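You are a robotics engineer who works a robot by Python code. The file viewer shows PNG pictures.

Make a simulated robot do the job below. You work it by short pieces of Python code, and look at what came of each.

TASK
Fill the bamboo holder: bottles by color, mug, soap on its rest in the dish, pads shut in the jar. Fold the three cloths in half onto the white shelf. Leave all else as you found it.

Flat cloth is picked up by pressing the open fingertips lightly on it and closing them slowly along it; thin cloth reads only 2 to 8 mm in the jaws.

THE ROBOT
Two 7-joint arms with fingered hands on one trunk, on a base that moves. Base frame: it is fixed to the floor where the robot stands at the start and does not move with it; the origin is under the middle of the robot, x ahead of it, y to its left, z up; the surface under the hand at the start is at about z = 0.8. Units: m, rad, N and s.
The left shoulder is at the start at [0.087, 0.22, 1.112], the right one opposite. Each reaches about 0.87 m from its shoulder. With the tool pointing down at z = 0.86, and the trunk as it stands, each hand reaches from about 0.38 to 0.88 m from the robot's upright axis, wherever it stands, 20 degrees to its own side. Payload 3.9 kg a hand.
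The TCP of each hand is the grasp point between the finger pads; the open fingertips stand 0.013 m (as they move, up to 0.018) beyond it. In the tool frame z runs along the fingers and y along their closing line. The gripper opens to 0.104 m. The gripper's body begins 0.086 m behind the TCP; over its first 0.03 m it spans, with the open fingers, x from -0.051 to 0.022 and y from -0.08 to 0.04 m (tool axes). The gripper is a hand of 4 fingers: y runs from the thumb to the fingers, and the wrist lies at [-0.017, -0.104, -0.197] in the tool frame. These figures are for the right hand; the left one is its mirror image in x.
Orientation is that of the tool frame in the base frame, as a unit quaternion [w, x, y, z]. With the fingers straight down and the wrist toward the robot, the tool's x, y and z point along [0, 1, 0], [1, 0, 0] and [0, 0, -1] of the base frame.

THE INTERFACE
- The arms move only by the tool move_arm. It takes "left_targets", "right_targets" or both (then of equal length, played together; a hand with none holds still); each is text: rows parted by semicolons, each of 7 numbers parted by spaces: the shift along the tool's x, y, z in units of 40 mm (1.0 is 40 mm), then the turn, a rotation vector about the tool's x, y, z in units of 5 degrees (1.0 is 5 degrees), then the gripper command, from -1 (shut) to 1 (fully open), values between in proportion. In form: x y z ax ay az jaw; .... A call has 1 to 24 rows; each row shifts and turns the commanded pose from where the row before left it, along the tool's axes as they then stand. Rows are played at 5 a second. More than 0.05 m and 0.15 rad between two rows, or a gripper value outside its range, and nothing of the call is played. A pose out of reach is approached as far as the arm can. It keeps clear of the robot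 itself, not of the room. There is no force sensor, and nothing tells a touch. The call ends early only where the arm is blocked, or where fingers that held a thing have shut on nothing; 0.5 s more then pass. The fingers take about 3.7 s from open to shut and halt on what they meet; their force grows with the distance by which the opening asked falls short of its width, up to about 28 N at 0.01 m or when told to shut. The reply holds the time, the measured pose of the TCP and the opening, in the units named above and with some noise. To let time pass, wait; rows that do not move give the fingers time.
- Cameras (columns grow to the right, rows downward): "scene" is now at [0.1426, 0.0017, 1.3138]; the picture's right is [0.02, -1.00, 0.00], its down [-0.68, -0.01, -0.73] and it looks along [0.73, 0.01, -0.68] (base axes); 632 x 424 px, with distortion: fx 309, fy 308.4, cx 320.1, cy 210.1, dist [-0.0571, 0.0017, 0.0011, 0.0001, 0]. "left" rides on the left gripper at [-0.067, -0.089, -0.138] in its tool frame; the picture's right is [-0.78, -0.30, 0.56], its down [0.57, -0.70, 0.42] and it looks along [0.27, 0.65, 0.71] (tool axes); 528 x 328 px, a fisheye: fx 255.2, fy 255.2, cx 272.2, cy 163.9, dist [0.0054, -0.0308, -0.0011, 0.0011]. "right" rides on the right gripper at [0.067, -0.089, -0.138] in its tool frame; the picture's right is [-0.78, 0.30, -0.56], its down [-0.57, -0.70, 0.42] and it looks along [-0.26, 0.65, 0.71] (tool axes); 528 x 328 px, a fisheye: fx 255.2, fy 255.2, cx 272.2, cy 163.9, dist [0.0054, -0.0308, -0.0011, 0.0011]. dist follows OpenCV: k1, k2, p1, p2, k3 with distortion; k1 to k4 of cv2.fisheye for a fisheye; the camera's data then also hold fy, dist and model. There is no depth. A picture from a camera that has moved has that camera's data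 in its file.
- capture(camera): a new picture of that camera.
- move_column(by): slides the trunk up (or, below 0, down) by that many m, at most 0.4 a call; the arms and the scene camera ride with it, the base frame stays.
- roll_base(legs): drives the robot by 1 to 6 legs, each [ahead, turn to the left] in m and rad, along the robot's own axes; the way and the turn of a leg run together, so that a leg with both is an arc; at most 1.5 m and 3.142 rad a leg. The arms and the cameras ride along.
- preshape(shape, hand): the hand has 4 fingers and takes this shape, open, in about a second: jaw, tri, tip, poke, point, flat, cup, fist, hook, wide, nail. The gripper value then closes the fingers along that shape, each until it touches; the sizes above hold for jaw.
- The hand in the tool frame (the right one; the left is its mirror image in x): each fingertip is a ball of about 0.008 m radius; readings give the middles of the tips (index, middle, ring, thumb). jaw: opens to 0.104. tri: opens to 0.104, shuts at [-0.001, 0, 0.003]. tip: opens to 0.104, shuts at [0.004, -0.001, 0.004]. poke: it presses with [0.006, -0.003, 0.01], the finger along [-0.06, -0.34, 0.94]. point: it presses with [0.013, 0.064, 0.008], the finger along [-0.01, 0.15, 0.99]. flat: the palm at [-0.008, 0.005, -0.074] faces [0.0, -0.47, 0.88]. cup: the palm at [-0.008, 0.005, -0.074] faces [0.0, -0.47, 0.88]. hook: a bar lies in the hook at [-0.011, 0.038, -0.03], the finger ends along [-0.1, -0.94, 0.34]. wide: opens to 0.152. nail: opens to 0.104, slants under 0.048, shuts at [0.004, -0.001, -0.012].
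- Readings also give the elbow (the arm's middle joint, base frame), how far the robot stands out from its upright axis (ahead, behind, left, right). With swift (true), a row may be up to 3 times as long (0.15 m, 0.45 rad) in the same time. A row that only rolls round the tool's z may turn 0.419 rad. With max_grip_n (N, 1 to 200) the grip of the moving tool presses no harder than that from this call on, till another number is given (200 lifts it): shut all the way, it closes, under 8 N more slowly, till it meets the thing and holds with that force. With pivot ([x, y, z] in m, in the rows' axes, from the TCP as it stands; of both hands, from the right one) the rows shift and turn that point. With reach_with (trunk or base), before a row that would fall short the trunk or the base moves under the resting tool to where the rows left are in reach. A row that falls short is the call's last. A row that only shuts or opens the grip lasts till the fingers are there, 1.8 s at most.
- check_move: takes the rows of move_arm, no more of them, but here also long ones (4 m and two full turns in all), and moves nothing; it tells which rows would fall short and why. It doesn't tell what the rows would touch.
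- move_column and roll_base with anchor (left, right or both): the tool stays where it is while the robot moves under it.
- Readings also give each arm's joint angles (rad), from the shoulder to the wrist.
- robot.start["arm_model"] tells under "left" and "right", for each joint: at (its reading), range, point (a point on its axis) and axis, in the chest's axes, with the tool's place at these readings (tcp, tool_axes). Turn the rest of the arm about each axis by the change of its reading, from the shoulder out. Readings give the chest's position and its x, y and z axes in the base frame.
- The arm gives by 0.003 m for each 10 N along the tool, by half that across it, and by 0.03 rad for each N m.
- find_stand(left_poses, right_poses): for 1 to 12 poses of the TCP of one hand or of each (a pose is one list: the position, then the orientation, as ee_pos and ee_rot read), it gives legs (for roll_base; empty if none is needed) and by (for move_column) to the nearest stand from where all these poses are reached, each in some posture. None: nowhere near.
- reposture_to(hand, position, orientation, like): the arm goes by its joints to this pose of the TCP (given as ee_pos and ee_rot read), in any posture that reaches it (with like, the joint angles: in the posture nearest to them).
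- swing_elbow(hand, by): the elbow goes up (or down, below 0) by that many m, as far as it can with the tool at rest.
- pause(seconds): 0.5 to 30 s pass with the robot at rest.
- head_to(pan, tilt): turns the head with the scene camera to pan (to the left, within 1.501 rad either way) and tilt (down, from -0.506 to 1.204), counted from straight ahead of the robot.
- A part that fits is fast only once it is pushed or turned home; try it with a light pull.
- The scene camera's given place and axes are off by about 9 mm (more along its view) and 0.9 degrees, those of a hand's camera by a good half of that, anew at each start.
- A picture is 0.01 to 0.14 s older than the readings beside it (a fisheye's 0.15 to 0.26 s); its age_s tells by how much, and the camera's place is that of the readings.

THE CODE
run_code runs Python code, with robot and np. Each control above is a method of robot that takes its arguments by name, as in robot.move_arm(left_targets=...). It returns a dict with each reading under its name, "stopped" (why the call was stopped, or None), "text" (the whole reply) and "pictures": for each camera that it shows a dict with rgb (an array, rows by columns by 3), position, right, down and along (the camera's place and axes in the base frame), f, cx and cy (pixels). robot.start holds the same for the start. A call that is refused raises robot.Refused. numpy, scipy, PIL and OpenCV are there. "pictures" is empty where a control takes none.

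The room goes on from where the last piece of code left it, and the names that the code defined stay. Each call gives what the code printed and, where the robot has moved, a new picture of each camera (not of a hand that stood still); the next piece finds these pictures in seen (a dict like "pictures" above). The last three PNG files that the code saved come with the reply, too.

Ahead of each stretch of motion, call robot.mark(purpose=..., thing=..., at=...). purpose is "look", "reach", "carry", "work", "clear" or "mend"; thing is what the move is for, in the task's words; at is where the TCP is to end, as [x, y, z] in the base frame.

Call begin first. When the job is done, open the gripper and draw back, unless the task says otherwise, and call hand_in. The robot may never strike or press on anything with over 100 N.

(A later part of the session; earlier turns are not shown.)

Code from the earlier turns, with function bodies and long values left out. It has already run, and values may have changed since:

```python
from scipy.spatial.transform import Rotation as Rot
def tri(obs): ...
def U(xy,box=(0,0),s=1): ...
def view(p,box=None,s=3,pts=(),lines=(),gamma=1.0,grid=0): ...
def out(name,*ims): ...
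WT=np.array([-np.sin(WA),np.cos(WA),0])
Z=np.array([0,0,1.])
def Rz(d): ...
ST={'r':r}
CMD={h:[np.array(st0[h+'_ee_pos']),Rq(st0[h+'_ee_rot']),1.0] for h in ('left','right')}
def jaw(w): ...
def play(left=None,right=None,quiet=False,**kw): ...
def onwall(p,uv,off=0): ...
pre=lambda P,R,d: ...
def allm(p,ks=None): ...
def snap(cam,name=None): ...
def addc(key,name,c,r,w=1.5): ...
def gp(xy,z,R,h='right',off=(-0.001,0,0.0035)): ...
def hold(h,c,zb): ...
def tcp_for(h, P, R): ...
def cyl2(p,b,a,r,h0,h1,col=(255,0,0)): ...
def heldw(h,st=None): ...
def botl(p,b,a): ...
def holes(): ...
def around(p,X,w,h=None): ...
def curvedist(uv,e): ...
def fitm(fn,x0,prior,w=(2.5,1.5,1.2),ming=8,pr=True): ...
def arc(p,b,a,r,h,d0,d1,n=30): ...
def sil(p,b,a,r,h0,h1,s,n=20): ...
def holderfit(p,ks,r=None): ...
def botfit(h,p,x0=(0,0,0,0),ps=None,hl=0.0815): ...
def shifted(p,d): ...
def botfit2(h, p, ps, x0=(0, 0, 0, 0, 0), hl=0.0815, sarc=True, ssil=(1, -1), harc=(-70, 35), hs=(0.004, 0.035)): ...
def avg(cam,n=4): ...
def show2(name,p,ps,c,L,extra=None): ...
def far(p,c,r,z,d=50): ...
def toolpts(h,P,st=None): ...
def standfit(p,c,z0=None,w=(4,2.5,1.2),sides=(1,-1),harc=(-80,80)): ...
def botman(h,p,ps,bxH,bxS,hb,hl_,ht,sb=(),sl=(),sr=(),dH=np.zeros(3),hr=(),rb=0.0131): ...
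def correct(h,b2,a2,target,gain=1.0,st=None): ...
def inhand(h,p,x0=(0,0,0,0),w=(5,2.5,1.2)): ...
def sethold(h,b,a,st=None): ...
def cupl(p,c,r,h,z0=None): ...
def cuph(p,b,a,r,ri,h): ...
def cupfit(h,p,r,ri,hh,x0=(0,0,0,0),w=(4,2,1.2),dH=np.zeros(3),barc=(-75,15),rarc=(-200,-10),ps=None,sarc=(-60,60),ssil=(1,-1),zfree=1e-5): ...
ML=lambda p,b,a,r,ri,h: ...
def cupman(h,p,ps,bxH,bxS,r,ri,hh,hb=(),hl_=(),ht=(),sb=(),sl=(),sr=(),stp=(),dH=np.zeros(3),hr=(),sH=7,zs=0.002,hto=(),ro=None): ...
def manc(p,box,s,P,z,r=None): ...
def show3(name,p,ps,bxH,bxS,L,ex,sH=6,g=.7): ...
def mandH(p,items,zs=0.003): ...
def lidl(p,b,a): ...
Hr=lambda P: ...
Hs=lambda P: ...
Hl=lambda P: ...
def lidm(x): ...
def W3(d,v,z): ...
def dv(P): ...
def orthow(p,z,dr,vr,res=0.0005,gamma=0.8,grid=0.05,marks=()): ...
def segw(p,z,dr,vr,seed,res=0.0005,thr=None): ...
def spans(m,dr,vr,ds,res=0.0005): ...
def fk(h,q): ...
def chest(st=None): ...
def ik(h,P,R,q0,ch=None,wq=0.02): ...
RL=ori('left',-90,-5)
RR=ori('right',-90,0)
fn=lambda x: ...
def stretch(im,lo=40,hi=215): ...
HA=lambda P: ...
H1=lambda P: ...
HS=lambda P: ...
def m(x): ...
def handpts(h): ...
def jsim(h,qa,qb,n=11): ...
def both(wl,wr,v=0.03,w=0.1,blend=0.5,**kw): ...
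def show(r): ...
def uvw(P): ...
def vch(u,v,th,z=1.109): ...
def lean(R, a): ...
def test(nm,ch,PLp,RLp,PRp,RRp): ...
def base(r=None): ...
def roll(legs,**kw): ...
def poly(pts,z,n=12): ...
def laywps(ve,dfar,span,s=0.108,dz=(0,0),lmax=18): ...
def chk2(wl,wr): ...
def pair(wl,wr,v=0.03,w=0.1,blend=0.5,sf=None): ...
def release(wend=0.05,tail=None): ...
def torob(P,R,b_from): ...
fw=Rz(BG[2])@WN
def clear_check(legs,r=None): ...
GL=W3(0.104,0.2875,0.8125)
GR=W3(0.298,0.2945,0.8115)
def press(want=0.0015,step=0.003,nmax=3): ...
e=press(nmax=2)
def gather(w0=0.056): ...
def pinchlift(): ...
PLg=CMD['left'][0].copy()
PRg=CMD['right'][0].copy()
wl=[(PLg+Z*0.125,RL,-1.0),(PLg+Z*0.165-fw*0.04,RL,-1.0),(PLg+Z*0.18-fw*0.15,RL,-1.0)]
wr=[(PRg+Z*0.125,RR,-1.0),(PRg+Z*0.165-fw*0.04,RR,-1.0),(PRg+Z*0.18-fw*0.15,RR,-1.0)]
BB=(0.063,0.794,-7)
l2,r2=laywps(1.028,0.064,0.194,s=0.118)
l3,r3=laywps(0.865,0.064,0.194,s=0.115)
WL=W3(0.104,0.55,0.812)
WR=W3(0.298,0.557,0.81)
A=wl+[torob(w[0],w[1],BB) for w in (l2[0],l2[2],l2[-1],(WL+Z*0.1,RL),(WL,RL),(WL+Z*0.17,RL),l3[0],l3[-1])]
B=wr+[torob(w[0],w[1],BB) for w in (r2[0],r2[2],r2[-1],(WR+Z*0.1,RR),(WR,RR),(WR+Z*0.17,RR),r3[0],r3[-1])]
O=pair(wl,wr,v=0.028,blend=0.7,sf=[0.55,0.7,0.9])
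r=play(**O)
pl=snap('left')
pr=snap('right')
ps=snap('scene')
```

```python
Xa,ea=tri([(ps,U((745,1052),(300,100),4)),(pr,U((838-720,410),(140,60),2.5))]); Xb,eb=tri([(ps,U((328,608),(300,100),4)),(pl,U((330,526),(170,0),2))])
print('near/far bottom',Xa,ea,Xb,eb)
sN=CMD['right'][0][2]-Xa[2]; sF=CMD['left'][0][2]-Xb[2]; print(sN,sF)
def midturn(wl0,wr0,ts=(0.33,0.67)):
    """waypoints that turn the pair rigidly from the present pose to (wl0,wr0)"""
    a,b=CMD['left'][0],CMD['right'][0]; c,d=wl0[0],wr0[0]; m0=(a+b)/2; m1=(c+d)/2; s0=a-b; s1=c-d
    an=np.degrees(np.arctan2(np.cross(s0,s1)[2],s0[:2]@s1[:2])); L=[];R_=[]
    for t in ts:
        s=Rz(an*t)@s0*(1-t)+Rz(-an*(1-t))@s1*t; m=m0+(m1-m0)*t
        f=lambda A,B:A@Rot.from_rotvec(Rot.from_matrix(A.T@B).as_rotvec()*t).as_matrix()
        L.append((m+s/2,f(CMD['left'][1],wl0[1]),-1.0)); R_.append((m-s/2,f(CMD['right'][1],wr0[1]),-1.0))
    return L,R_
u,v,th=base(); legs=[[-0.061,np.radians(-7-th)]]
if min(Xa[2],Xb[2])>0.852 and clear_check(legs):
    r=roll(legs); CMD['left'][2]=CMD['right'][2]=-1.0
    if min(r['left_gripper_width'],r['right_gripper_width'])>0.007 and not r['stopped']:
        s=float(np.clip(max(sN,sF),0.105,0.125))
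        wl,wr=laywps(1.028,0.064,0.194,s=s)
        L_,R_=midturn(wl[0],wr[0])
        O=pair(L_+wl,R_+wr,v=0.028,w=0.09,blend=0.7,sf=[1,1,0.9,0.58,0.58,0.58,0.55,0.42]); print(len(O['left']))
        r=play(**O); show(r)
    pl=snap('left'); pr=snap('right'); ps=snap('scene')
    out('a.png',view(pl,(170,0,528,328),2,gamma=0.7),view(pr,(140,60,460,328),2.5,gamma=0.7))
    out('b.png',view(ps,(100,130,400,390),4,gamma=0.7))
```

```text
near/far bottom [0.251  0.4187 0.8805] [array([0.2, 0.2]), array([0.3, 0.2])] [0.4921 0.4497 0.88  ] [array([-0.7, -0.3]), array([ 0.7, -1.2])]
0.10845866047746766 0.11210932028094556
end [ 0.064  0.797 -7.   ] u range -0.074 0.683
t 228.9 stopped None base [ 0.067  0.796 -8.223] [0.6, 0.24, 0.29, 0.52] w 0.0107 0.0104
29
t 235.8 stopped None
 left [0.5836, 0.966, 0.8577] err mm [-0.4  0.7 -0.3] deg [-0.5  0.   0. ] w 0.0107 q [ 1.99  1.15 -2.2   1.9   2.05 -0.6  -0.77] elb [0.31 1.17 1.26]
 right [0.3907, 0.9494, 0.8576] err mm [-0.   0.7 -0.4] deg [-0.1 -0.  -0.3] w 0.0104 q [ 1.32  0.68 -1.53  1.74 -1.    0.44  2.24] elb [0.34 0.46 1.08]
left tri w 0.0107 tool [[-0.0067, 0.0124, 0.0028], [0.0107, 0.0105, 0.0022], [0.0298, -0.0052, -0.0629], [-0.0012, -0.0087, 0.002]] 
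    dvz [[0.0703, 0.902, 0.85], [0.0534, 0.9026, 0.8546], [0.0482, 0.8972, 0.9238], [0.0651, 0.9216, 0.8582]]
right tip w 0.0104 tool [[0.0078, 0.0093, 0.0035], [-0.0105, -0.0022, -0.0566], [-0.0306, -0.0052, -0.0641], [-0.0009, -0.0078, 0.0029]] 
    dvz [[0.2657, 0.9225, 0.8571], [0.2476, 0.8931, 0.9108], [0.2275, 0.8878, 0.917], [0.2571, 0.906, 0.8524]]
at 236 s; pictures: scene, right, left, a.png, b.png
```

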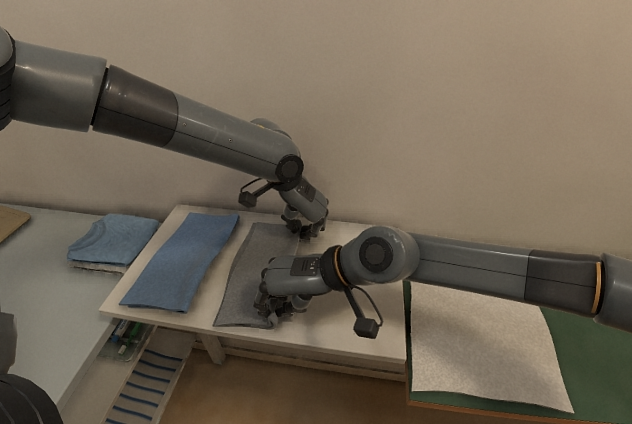

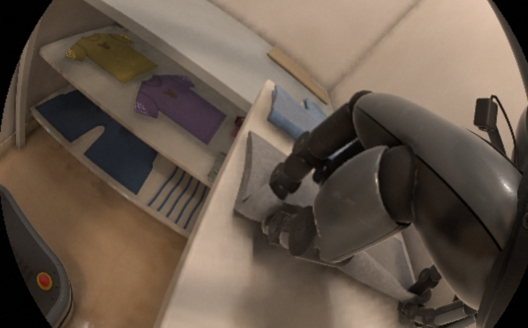

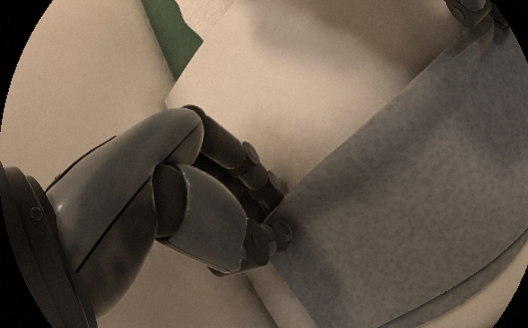

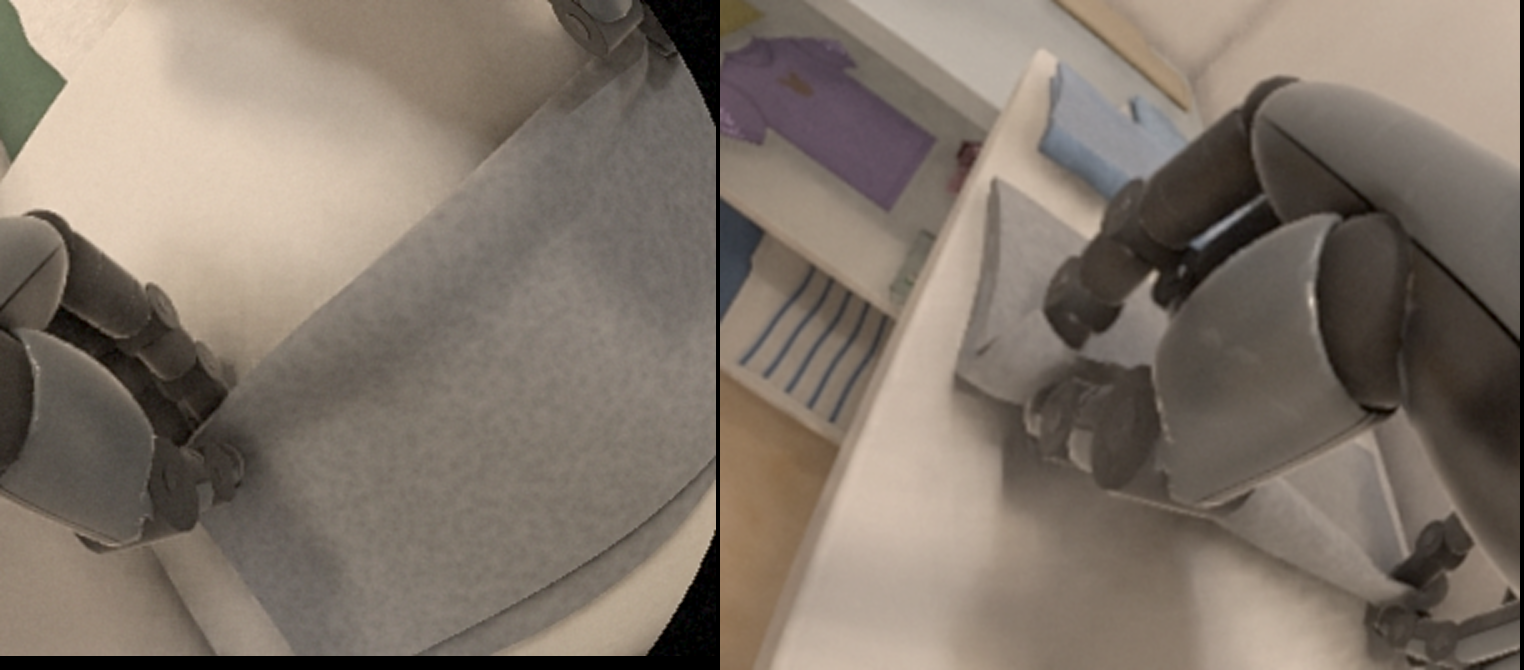

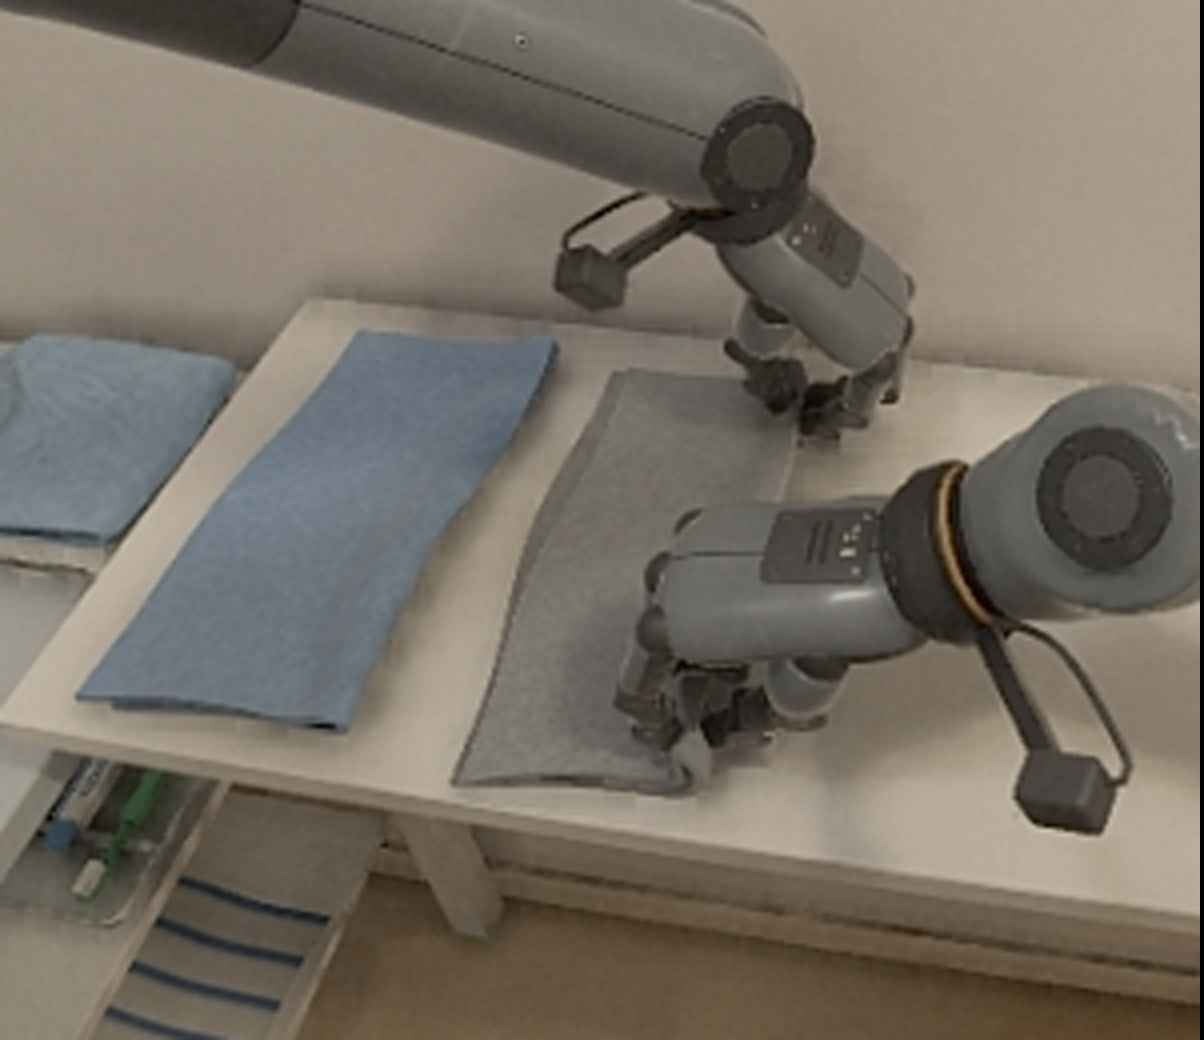

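```python
ps=avg('scene',3)
out('a.png',orthow(ps,0.803,(0.0,0.37),(0.38,0.72),0.0006),orthow(ps,0.843,(-0.02,0.35),(0.66,1.26),0.0006))
```

```text
at 236 s; pictures: a.png
```

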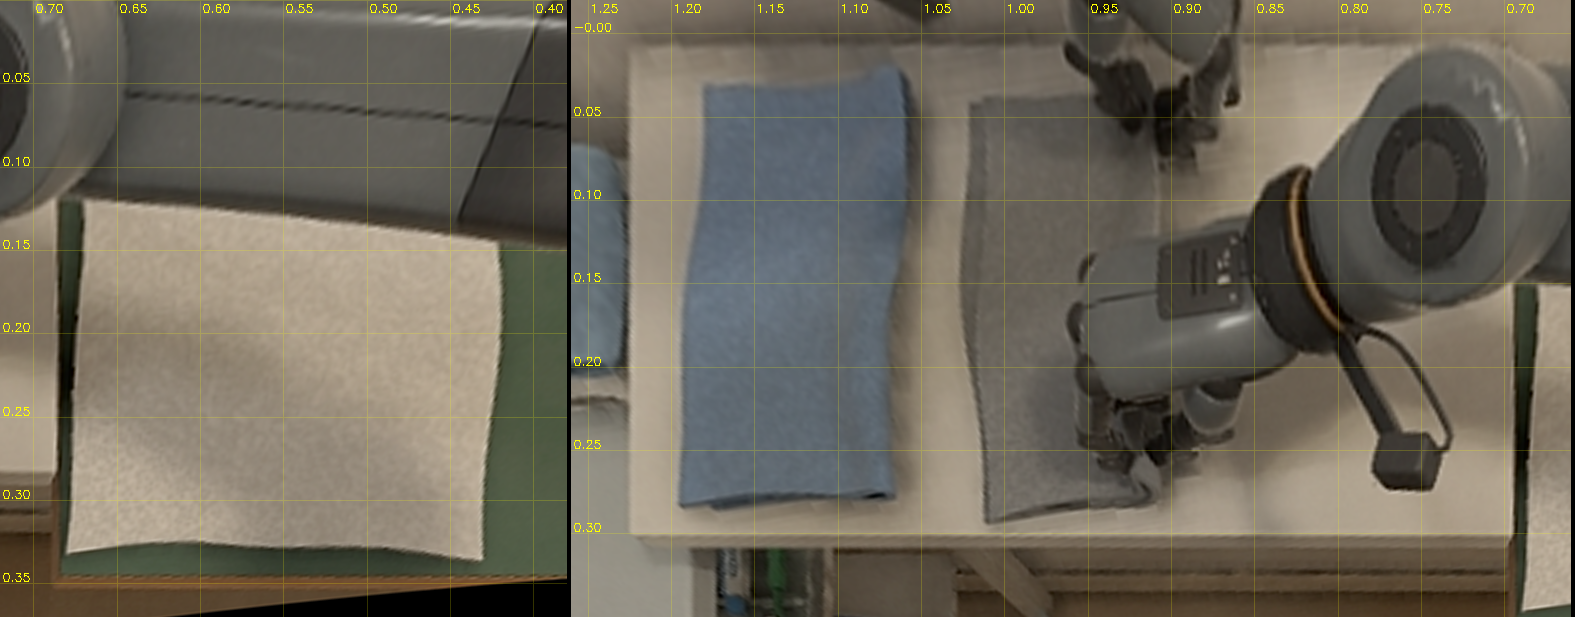

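```python
O=release()
robot.mark(purpose='clear',thing='grey cloth',at=[float(x) for x in O['right'][-1][0]])
r=play(**O)
pG=avg('scene',2); pGr=snap('right')
out('b.png',view(pG,(90,170,400,380),4,gamma=0.7))
WL=W3(0.104,0.546,0.8125); WR=W3(0.298,0.556,0.8105); g=jaw(0.06)
wl=[(WL+Z*0.07+WT*0.05,RL,g),(WL+Z*0.028,RL,g),(WL+Z*0.009,RL,g),(WL,RL,g)]
wr=[(WR+Z*0.07+WT*0.05,RR,g),(WR+Z*0.028,RR,g),(WR+Z*0.009,RR,g),(WR,RR,g)]
chk2(wl,wr)
out('a.png',orthow(pG,0.843,(-0.02,0.35),(0.66,1.26),0.0006))
```

```text
t 239.7 stopped None
 left [0.5836, 0.8275, 0.9301] err mm [-0.2  0.7  0.1] deg [0.1 0.1 0.1] w 0.0492 q [ 1.98  1.1  -1.96  1.9   2.22 -0.5  -0.69] elb [0.32 1.15 1.27]
 right [0.3908, 0.8109, 0.9298] err mm [ 0.3  0.7 -0.2] deg [ 0.1  0.2 -0.1] w 0.0496 q [ 1.57  1.07 -1.54  1.97 -1.01  0.79  2.39] elb [0.3  0.39 1.18]
every row is in reach
left fingertips at the last pose, as now bent (base frame): [[0.568, 0.564, 0.808], [0.589, 0.566, 0.81], [0.599, 0.607, 0.87], [0.572, 0.632, 0.81]]
right fingertips at the last pose, as now bent (base frame): [[0.368, 0.622, 0.807], [0.392, 0.589, 0.857], [0.411, 0.587, 0.865], [0.384, 0.557, 0.808]]
at 240 s; pictures: scene, right, left, b.png, a.png
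```

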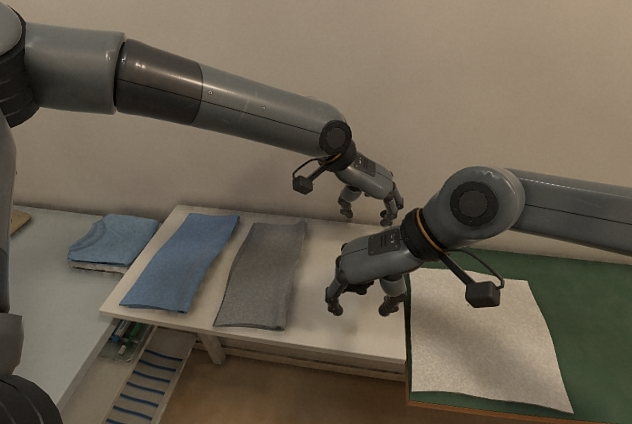

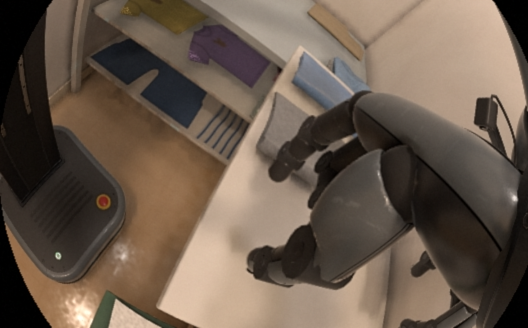

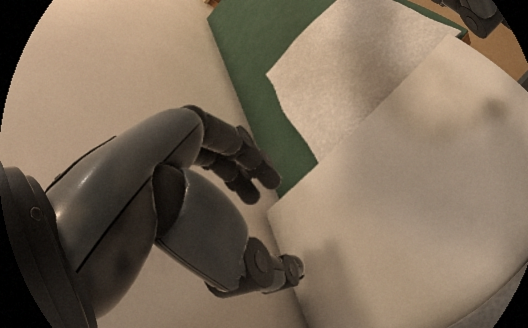

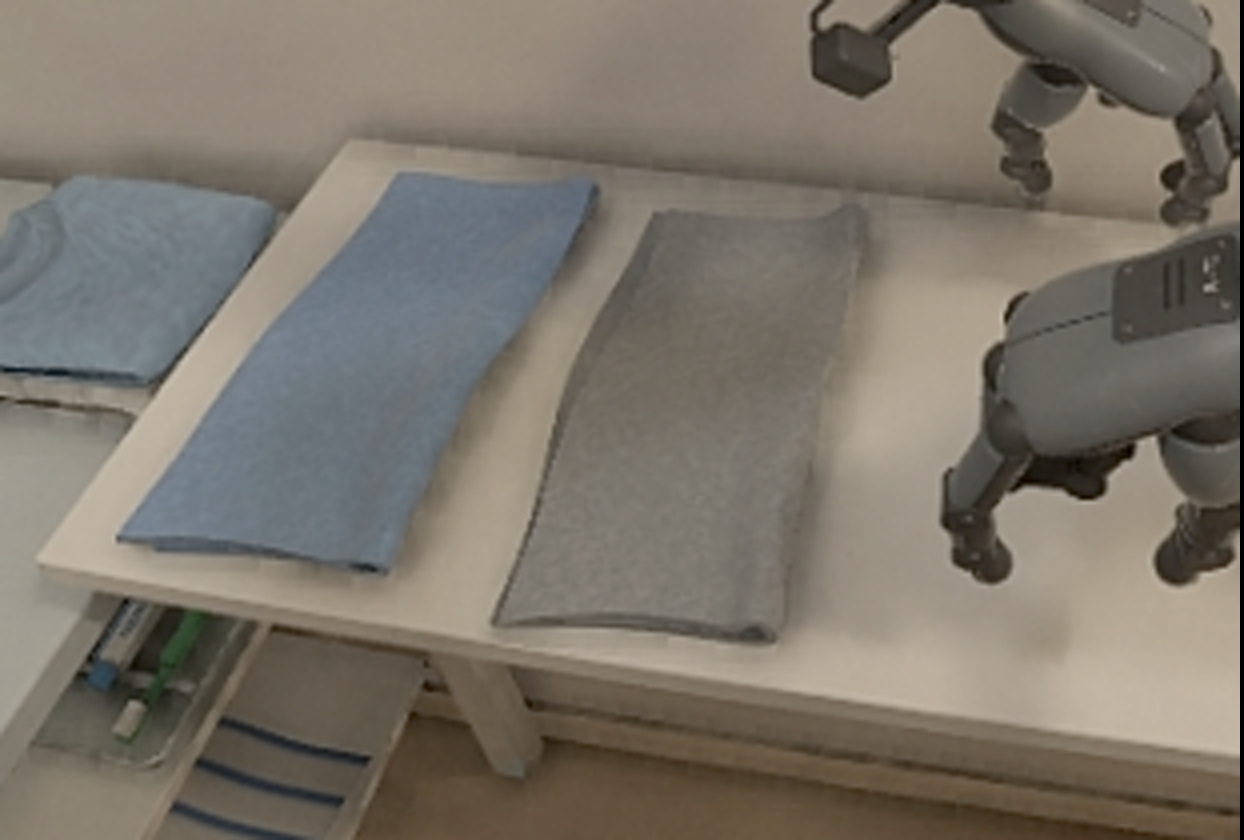

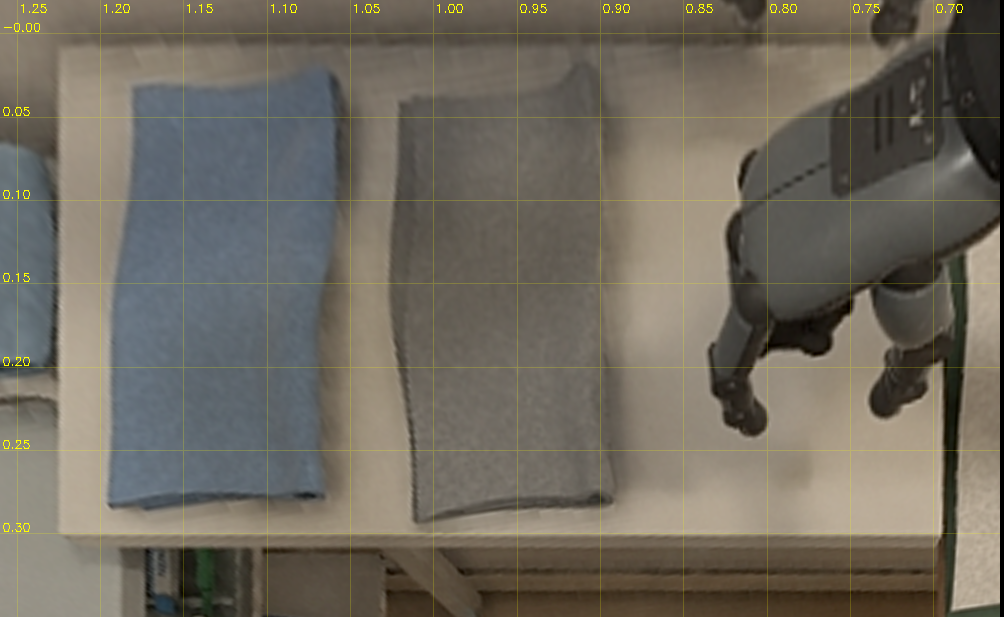

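```python
robot.mark(purpose='reach',thing='white cloth',at=[float(x) for x in WR])
O=pair(wl,wr,v=0.032,sf=[1,0.8,0.45,0.14]); print(len(O['left']))
r=play(**O)
e=press(nmax=2); print(e); show(ST['r'])
pl=snap('left'); pr=snap('right')
out('c.png',orthow(pl,0.803,(0.0,0.37),(0.38,0.72),0.0007,marks=[dv(WL),dv(WR)]),orthow(pr,0.803,(0.0,0.37),(0.38,0.72),0.0007,marks=[dv(WL),dv(WR)]))
if min(e.values())>=0.0008 and max(e.values())<0.005:
    robot.mark(purpose='work',thing='white cloth',at=[float(x) for x in CMD['right'][0]])
    r=gather(0.06)
    pl=snap('left'); pr=snap('right'); ps=snap('scene')
    out('a.png',view(pl,(170,0,528,328),2,gamma=0.9),view(pr,(180,60,460,328),2.5,gamma=0.9))
    out('b.png',orthow(ps,0.803,(0.0,0.37),(0.38,0.72),0.0007,marks=[dv(WL),dv(WR)]),orthow(pl,0.803,(0.0,0.37),(0.38,0.72),0.0007),orthow(pr,0.803,(0.0,0.37),(0.38,0.72),0.0007))
```

```text
13
t 242.8 stopped None
 left [0.575, 0.5976, 0.8136] err mm [-0.4  0.3  1.1] deg [-0.1  0.1  0. ] w 0.0585 q [ 1.79  0.32 -1.87  1.31  2.18 -0.44 -0.44] elb [0.38 0.96 1.17]
 right [0.3809, 0.5909, 0.8111] err mm [-0.4  0.2  0.6] deg [-0.1 -0.   0. ] w 0.0611 q [ 1.11  1.59 -1.57  2.01 -0.87  0.84  1.62] elb [0.16 0.3  1.15]
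t 243.7 stopped None
 left [0.5748, 0.598, 0.8136] err mm [-0.6  0.7  1.6] deg [-0.2  0.1  0. ] w 0.0596 q [ 1.79  0.32 -1.87  1.31  2.18 -0.43 -0.44] elb [0.38 0.96 1.17]
 right [0.3808, 0.591, 0.8106] err mm [-0.5  0.3  1.3] deg [-0.1 -0.   0. ] w 0.0607 q [ 1.11  1.59 -1.57  2.01 -0.87  0.83  1.62] elb [0.16 0.3  1.15]
{'left': np.float64(0.0016199999999999548), 'right': np.float64(0.0012699999999998823)}
left tri w 0.0596 tool [[-0.0103, 0.0373, 0.004], [0.0112, 0.0378, 0.004], [0.0293, -0.007, -0.0537], [0.0001, -0.0385, 0.0027]] 
    dvz [[0.1145, 0.5094, 0.8089], [0.093, 0.5089, 0.8107], [0.08, 0.5539, 0.8696], [0.1042, 0.5852, 0.8108]]
right tip w 0.0607 tool [[0.01, 0.0357, 0.0041], [-0.0116, -0.003, -0.046], [-0.03, -0.0072, -0.0538], [-0.0004, -0.0393, 0.0034]] 
    dvz [[0.3085, 0.592, 0.8064], [0.2868, 0.5534, 0.8566], [0.2684, 0.5492, 0.8644], [0.298, 0.517, 0.8073]]
t 248.6 stopped None
 left [0.5749, 0.5979, 0.8128] err mm [-0.5  0.6  0.8] deg [-0.1  0.1  0. ] w 0.0159 q [ 1.79  0.32 -1.87  1.31  2.18 -0.43 -0.44] elb [0.38 0.95 1.17]
 right [0.3812, 0.5912, 0.8104] err mm [-0.1  0.5  1.1] deg [-0.1 -0.  -0.1] w 0.0122 q [ 1.11  1.59 -1.57  2.01 -0.87  0.83  1.62] elb [0.16 0.3  1.15]
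left tri w 0.0159 tool [[-0.0079, 0.0133, 0.0031], [0.0117, 0.0116, 0.002], [0.0301, -0.0074, -0.0588], [-0.0014, -0.0073, 0.0004]] 
    dvz [[0.1121, 0.5333, 0.8091], [0.0926, 0.535, 0.8118], [0.0795, 0.5541, 0.874], [0.1058, 0.5539, 0.8123]]
right tip w 0.0122 tool [[0.0082, 0.0097, 0.0029], [-0.011, -0.003, -0.0559], [-0.0302, -0.0057, -0.0621], [0.0006, -0.0105, 0.0021]] 
    dvz [[0.3062, 0.5662, 0.8075], [0.287, 0.5536, 0.8663], [0.2678, 0.5509, 0.8725], [0.2986, 0.546, 0.8083]]
at 249 s; pictures: scene, right, left, c.png, a.png, b.png
```

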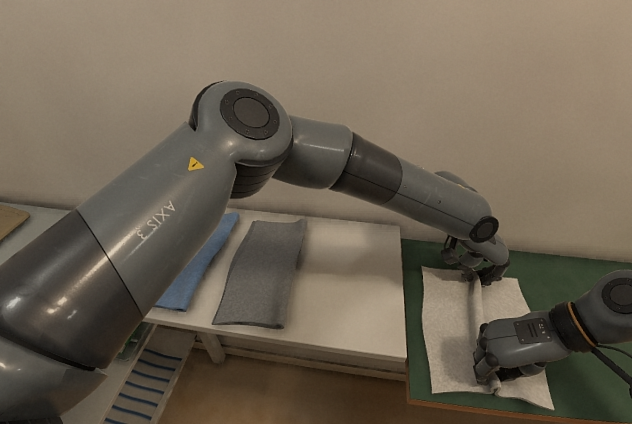

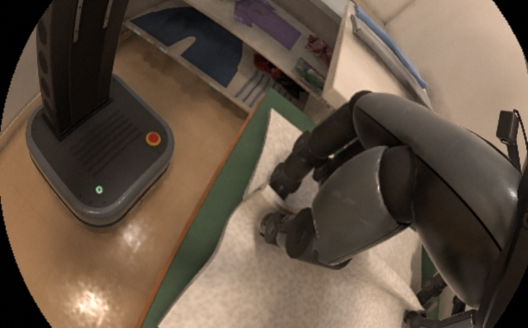

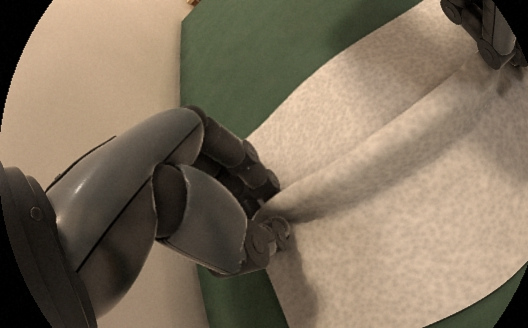

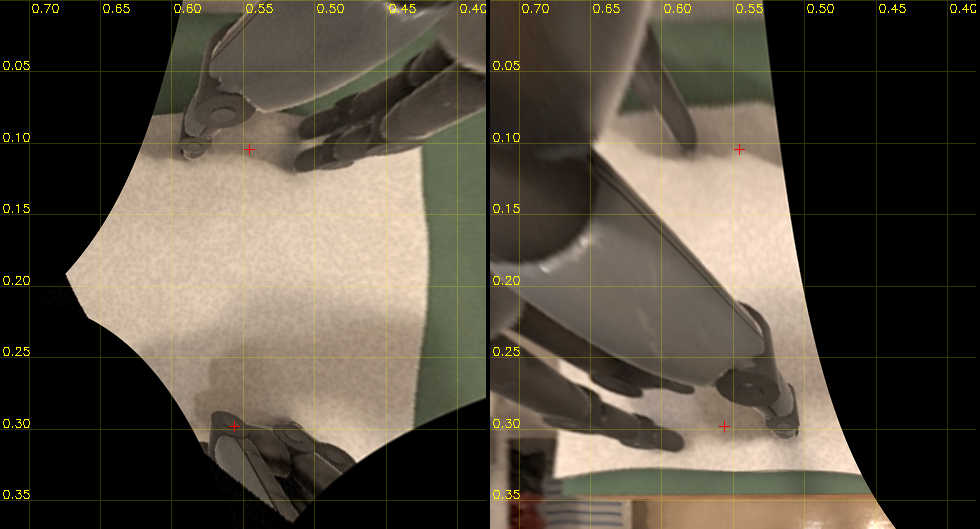

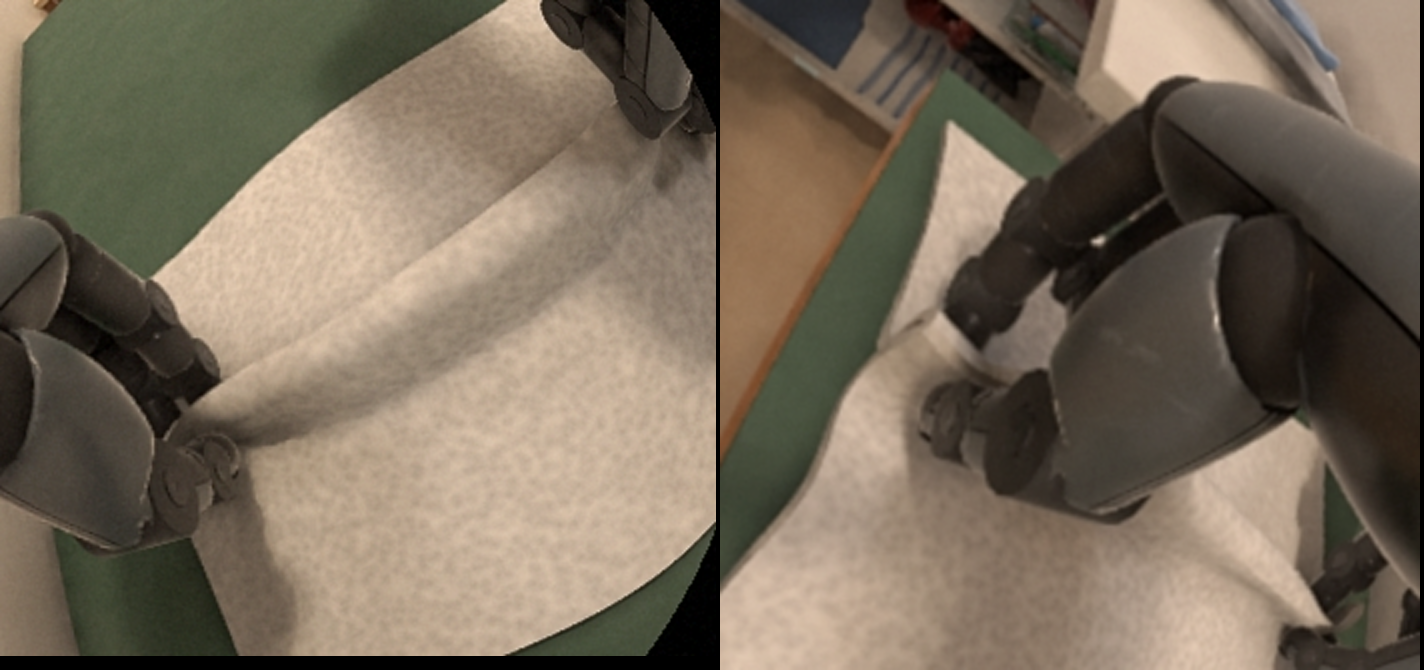

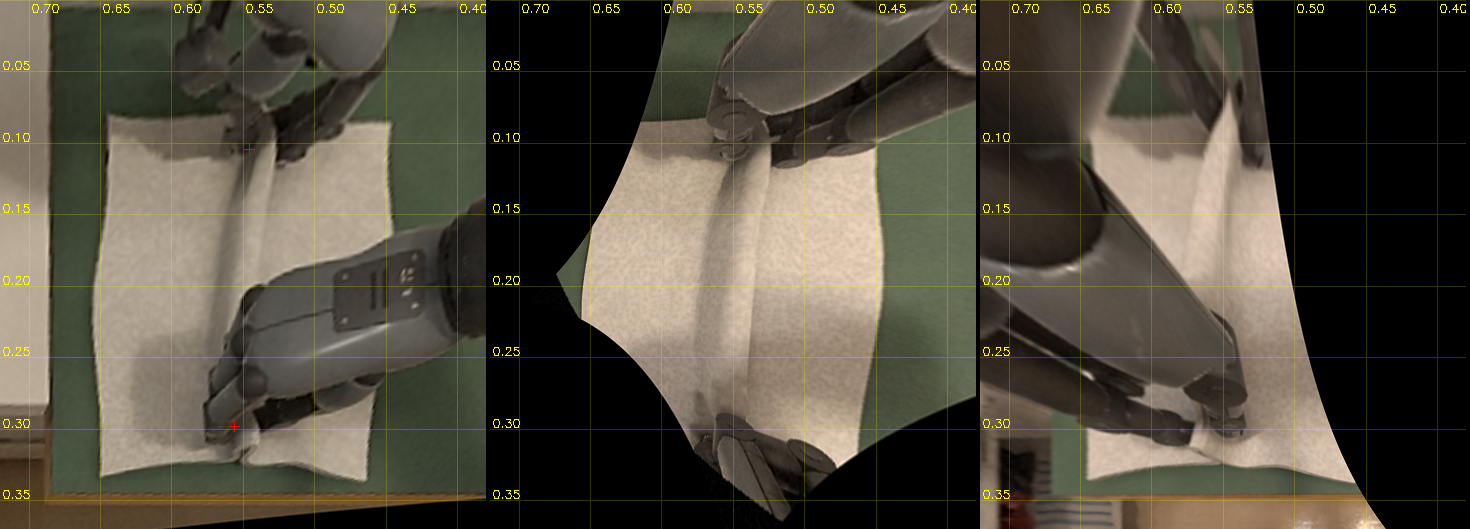

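```python
robot.mark(purpose='work',thing='white cloth',at=[float(x) for x in WR+Z*0.17])
P={h:CMD[h][0].copy() for h in CMD}; dz={'left':0.0,'right':0.001}
zs=[0.001,0.002,0.003,0.0035,0.005,0.008,0.012,0.017,0.024,0.033,0.045,0.059,0.074,0.089,0.104,0.119,0.133,0.146,0.157,0.165,0.169]
r=play(**{h:[(P[h]+Z*(z+dz[h]*z/0.169),CMD[h][1],-1.0) for z in zs] for h in CMD},max_grip_n=6); show(r)
pl=snap('left'); pr=snap('right'); ps=snap('scene')
out('a.png',view(pl,(170,0,528,328),2,gamma=0.9),view(pr,(140,60,460,328),2.5,gamma=0.9))
out('b.png',view(ps,(380,160,632,424),4,gamma=0.8))
```

```text
t 253.1 stopped None
 left [0.5751, 0.598, 0.9813] err mm [-0.3  0.7  0.3] deg [0.  0.1 0. ] w 0.0104 q [ 2.01  0.48 -1.72  1.36  2.3  -0.7  -0.41] elb [0.36 0.98 1.25]
 right [0.3817, 0.5911, 0.9789] err mm [ 0.4  0.4 -0.4] deg [ 0.   0.  -0.2] w 0.0059 q [ 1.32  1.77 -1.35  2.08 -0.73  1.16  1.82] elb [0.12 0.3  1.2 ]
left tri w 0.0104 tool [[-0.0081, 0.0114, 0.0027], [0.0104, 0.0108, 0.0035], [0.0309, -0.0039, -0.0653], [-0.0011, -0.0089, 0.0009]] 
    dvz [[0.1121, 0.5353, 0.9779], [0.0936, 0.5359, 0.9787], [0.0791, 0.5506, 1.049], [0.1053, 0.5556, 0.9803]]
right tip w 0.0059 tool [[0.008, 0.009, 0.0043], [-0.0114, -0.0023, -0.0566], [-0.0306, -0.0049, -0.0641], [0.0005, -0.0091, 0.0021]] 
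    dvz [[0.3055, 0.5654, 0.9746], [0.2861, 0.554, 1.0355], [0.267, 0.5513, 1.043], [0.2981, 0.5472, 0.9768]]
at 253 s; pictures: scene, right, left, a.png, b.png
```

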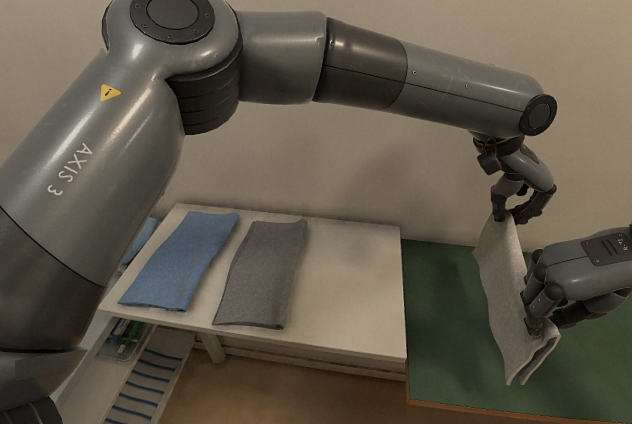

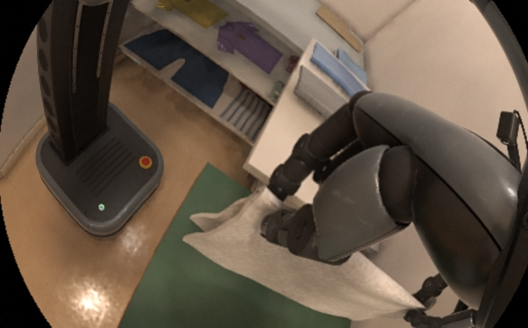

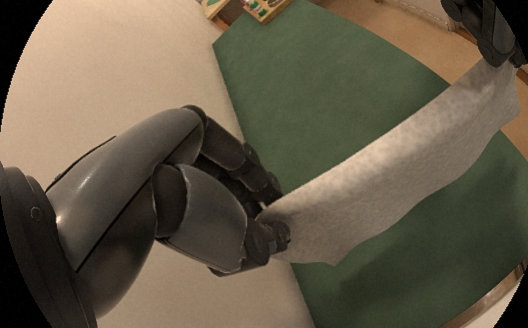

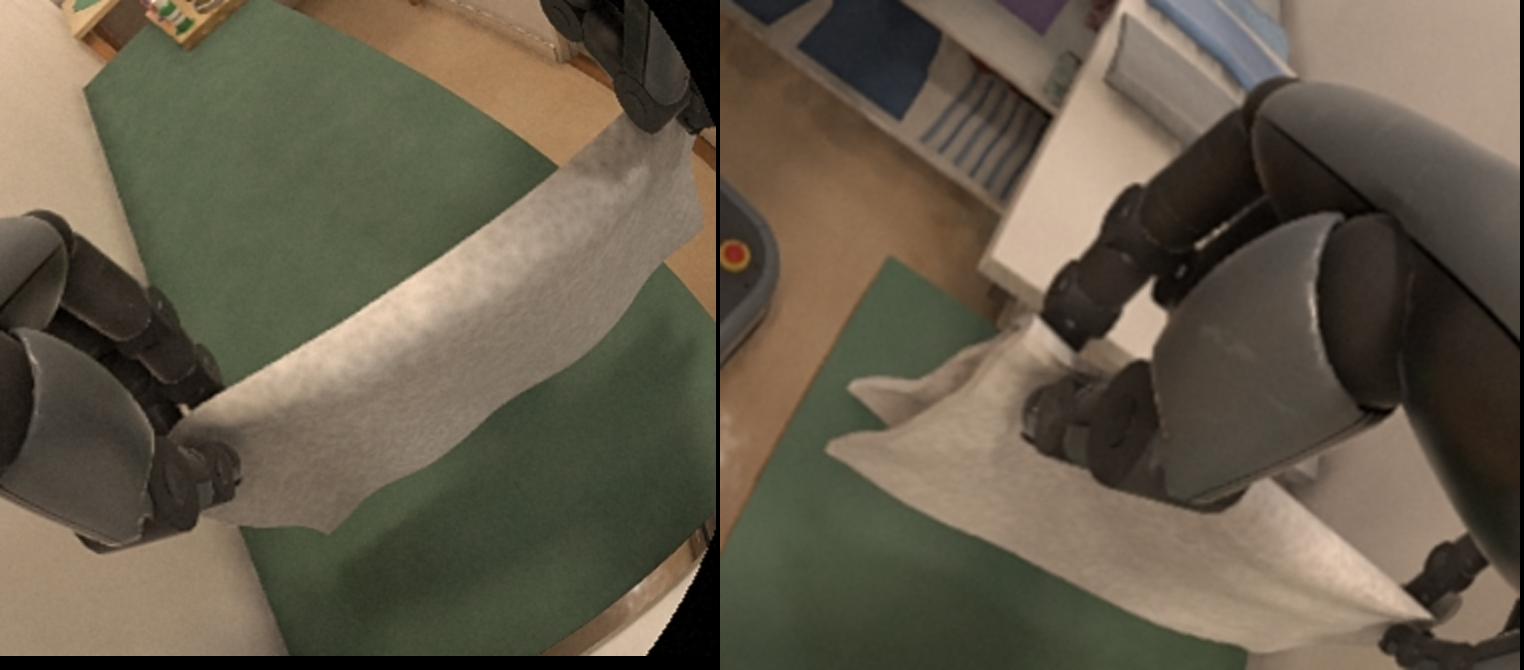

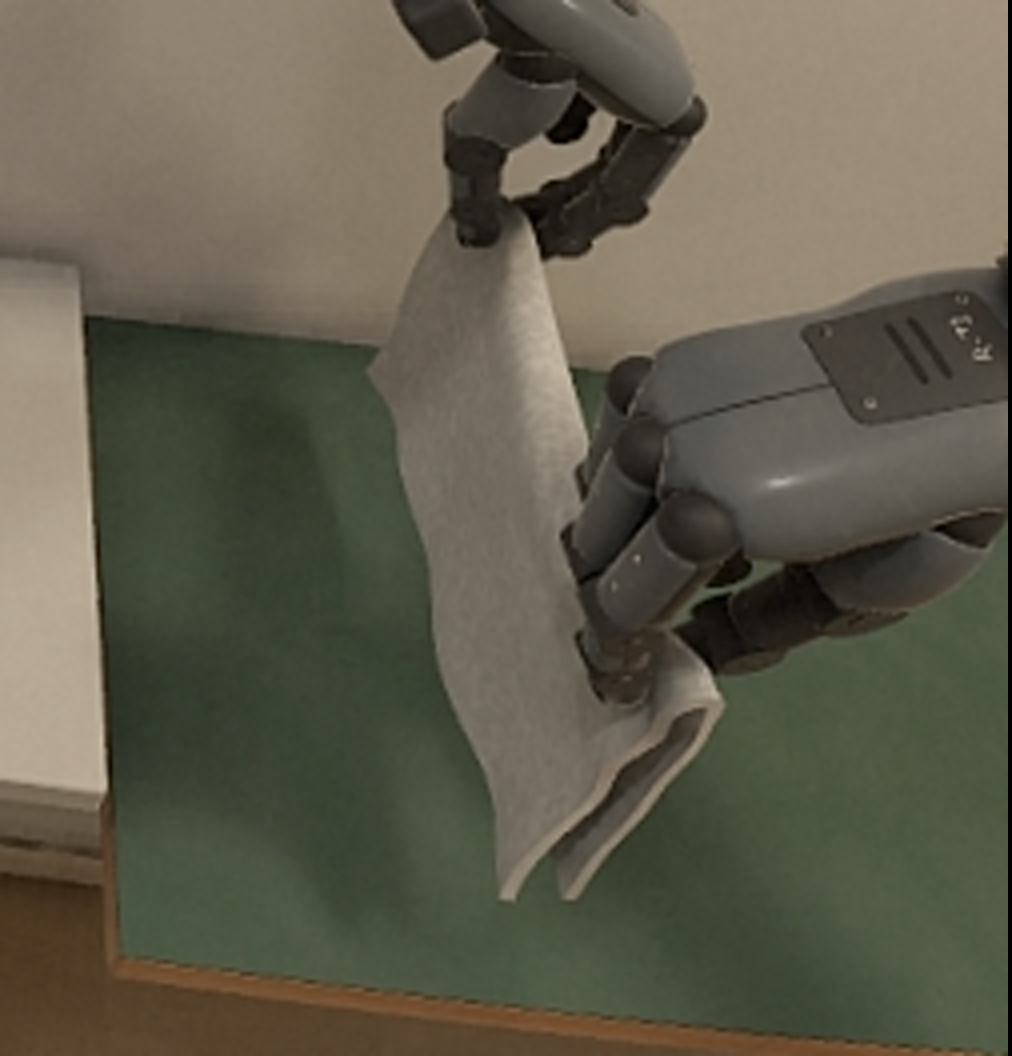

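```python
for nm,obs in [('near +v',[(ps,U((506,899),(380,160),4)),(pr,U((848-720,387),(140,60),2.5))]),('near -v',[(ps,U((570,898),(380,160),4)),(pr,U((826-720,447),(140,60),2.5))]),('far +v',[(ps,U((368,373),(380,160),4)),(pl,U((330,533),(170,0),2))])]:
    X,e=tri(obs); print(nm,np.round(dv(X),4),round(X[2],4),e)
print(dv(CMD['left'][0]),CMD['left'][0][2],dv(CMD['right'][0]),CMD['right'][0][2])
L1=[W3(d,0.546+(d-0.104)*0.05,0.872) for d in np.linspace(0.07,0.33,14)]
out('a.png',view(pr,(170,150,450,328),5,lines=[np.array(L1)],gamma=0.9))
out('b.png',view(pl,(230,50,528,300),4,lines=[np.array(L1)],gamma=0.9))
```

```text
near +v [0.3345 0.5643] 0.8706 [array([0.3, 0.8]), array([1. , 0.2])]
near -v [0.3302 0.5391] 0.8668 [array([0.4, 0.9]), array([1.2, 0.2])]
far +v [0.091  0.5646] 0.871 [array([-0.6, -0.2]), array([-0.1, -1.2])]
[0.104 0.546] 0.9809800000000001 [0.298 0.556] 0.9793300000000001
at 253 s; pictures: a.png, b.png
```

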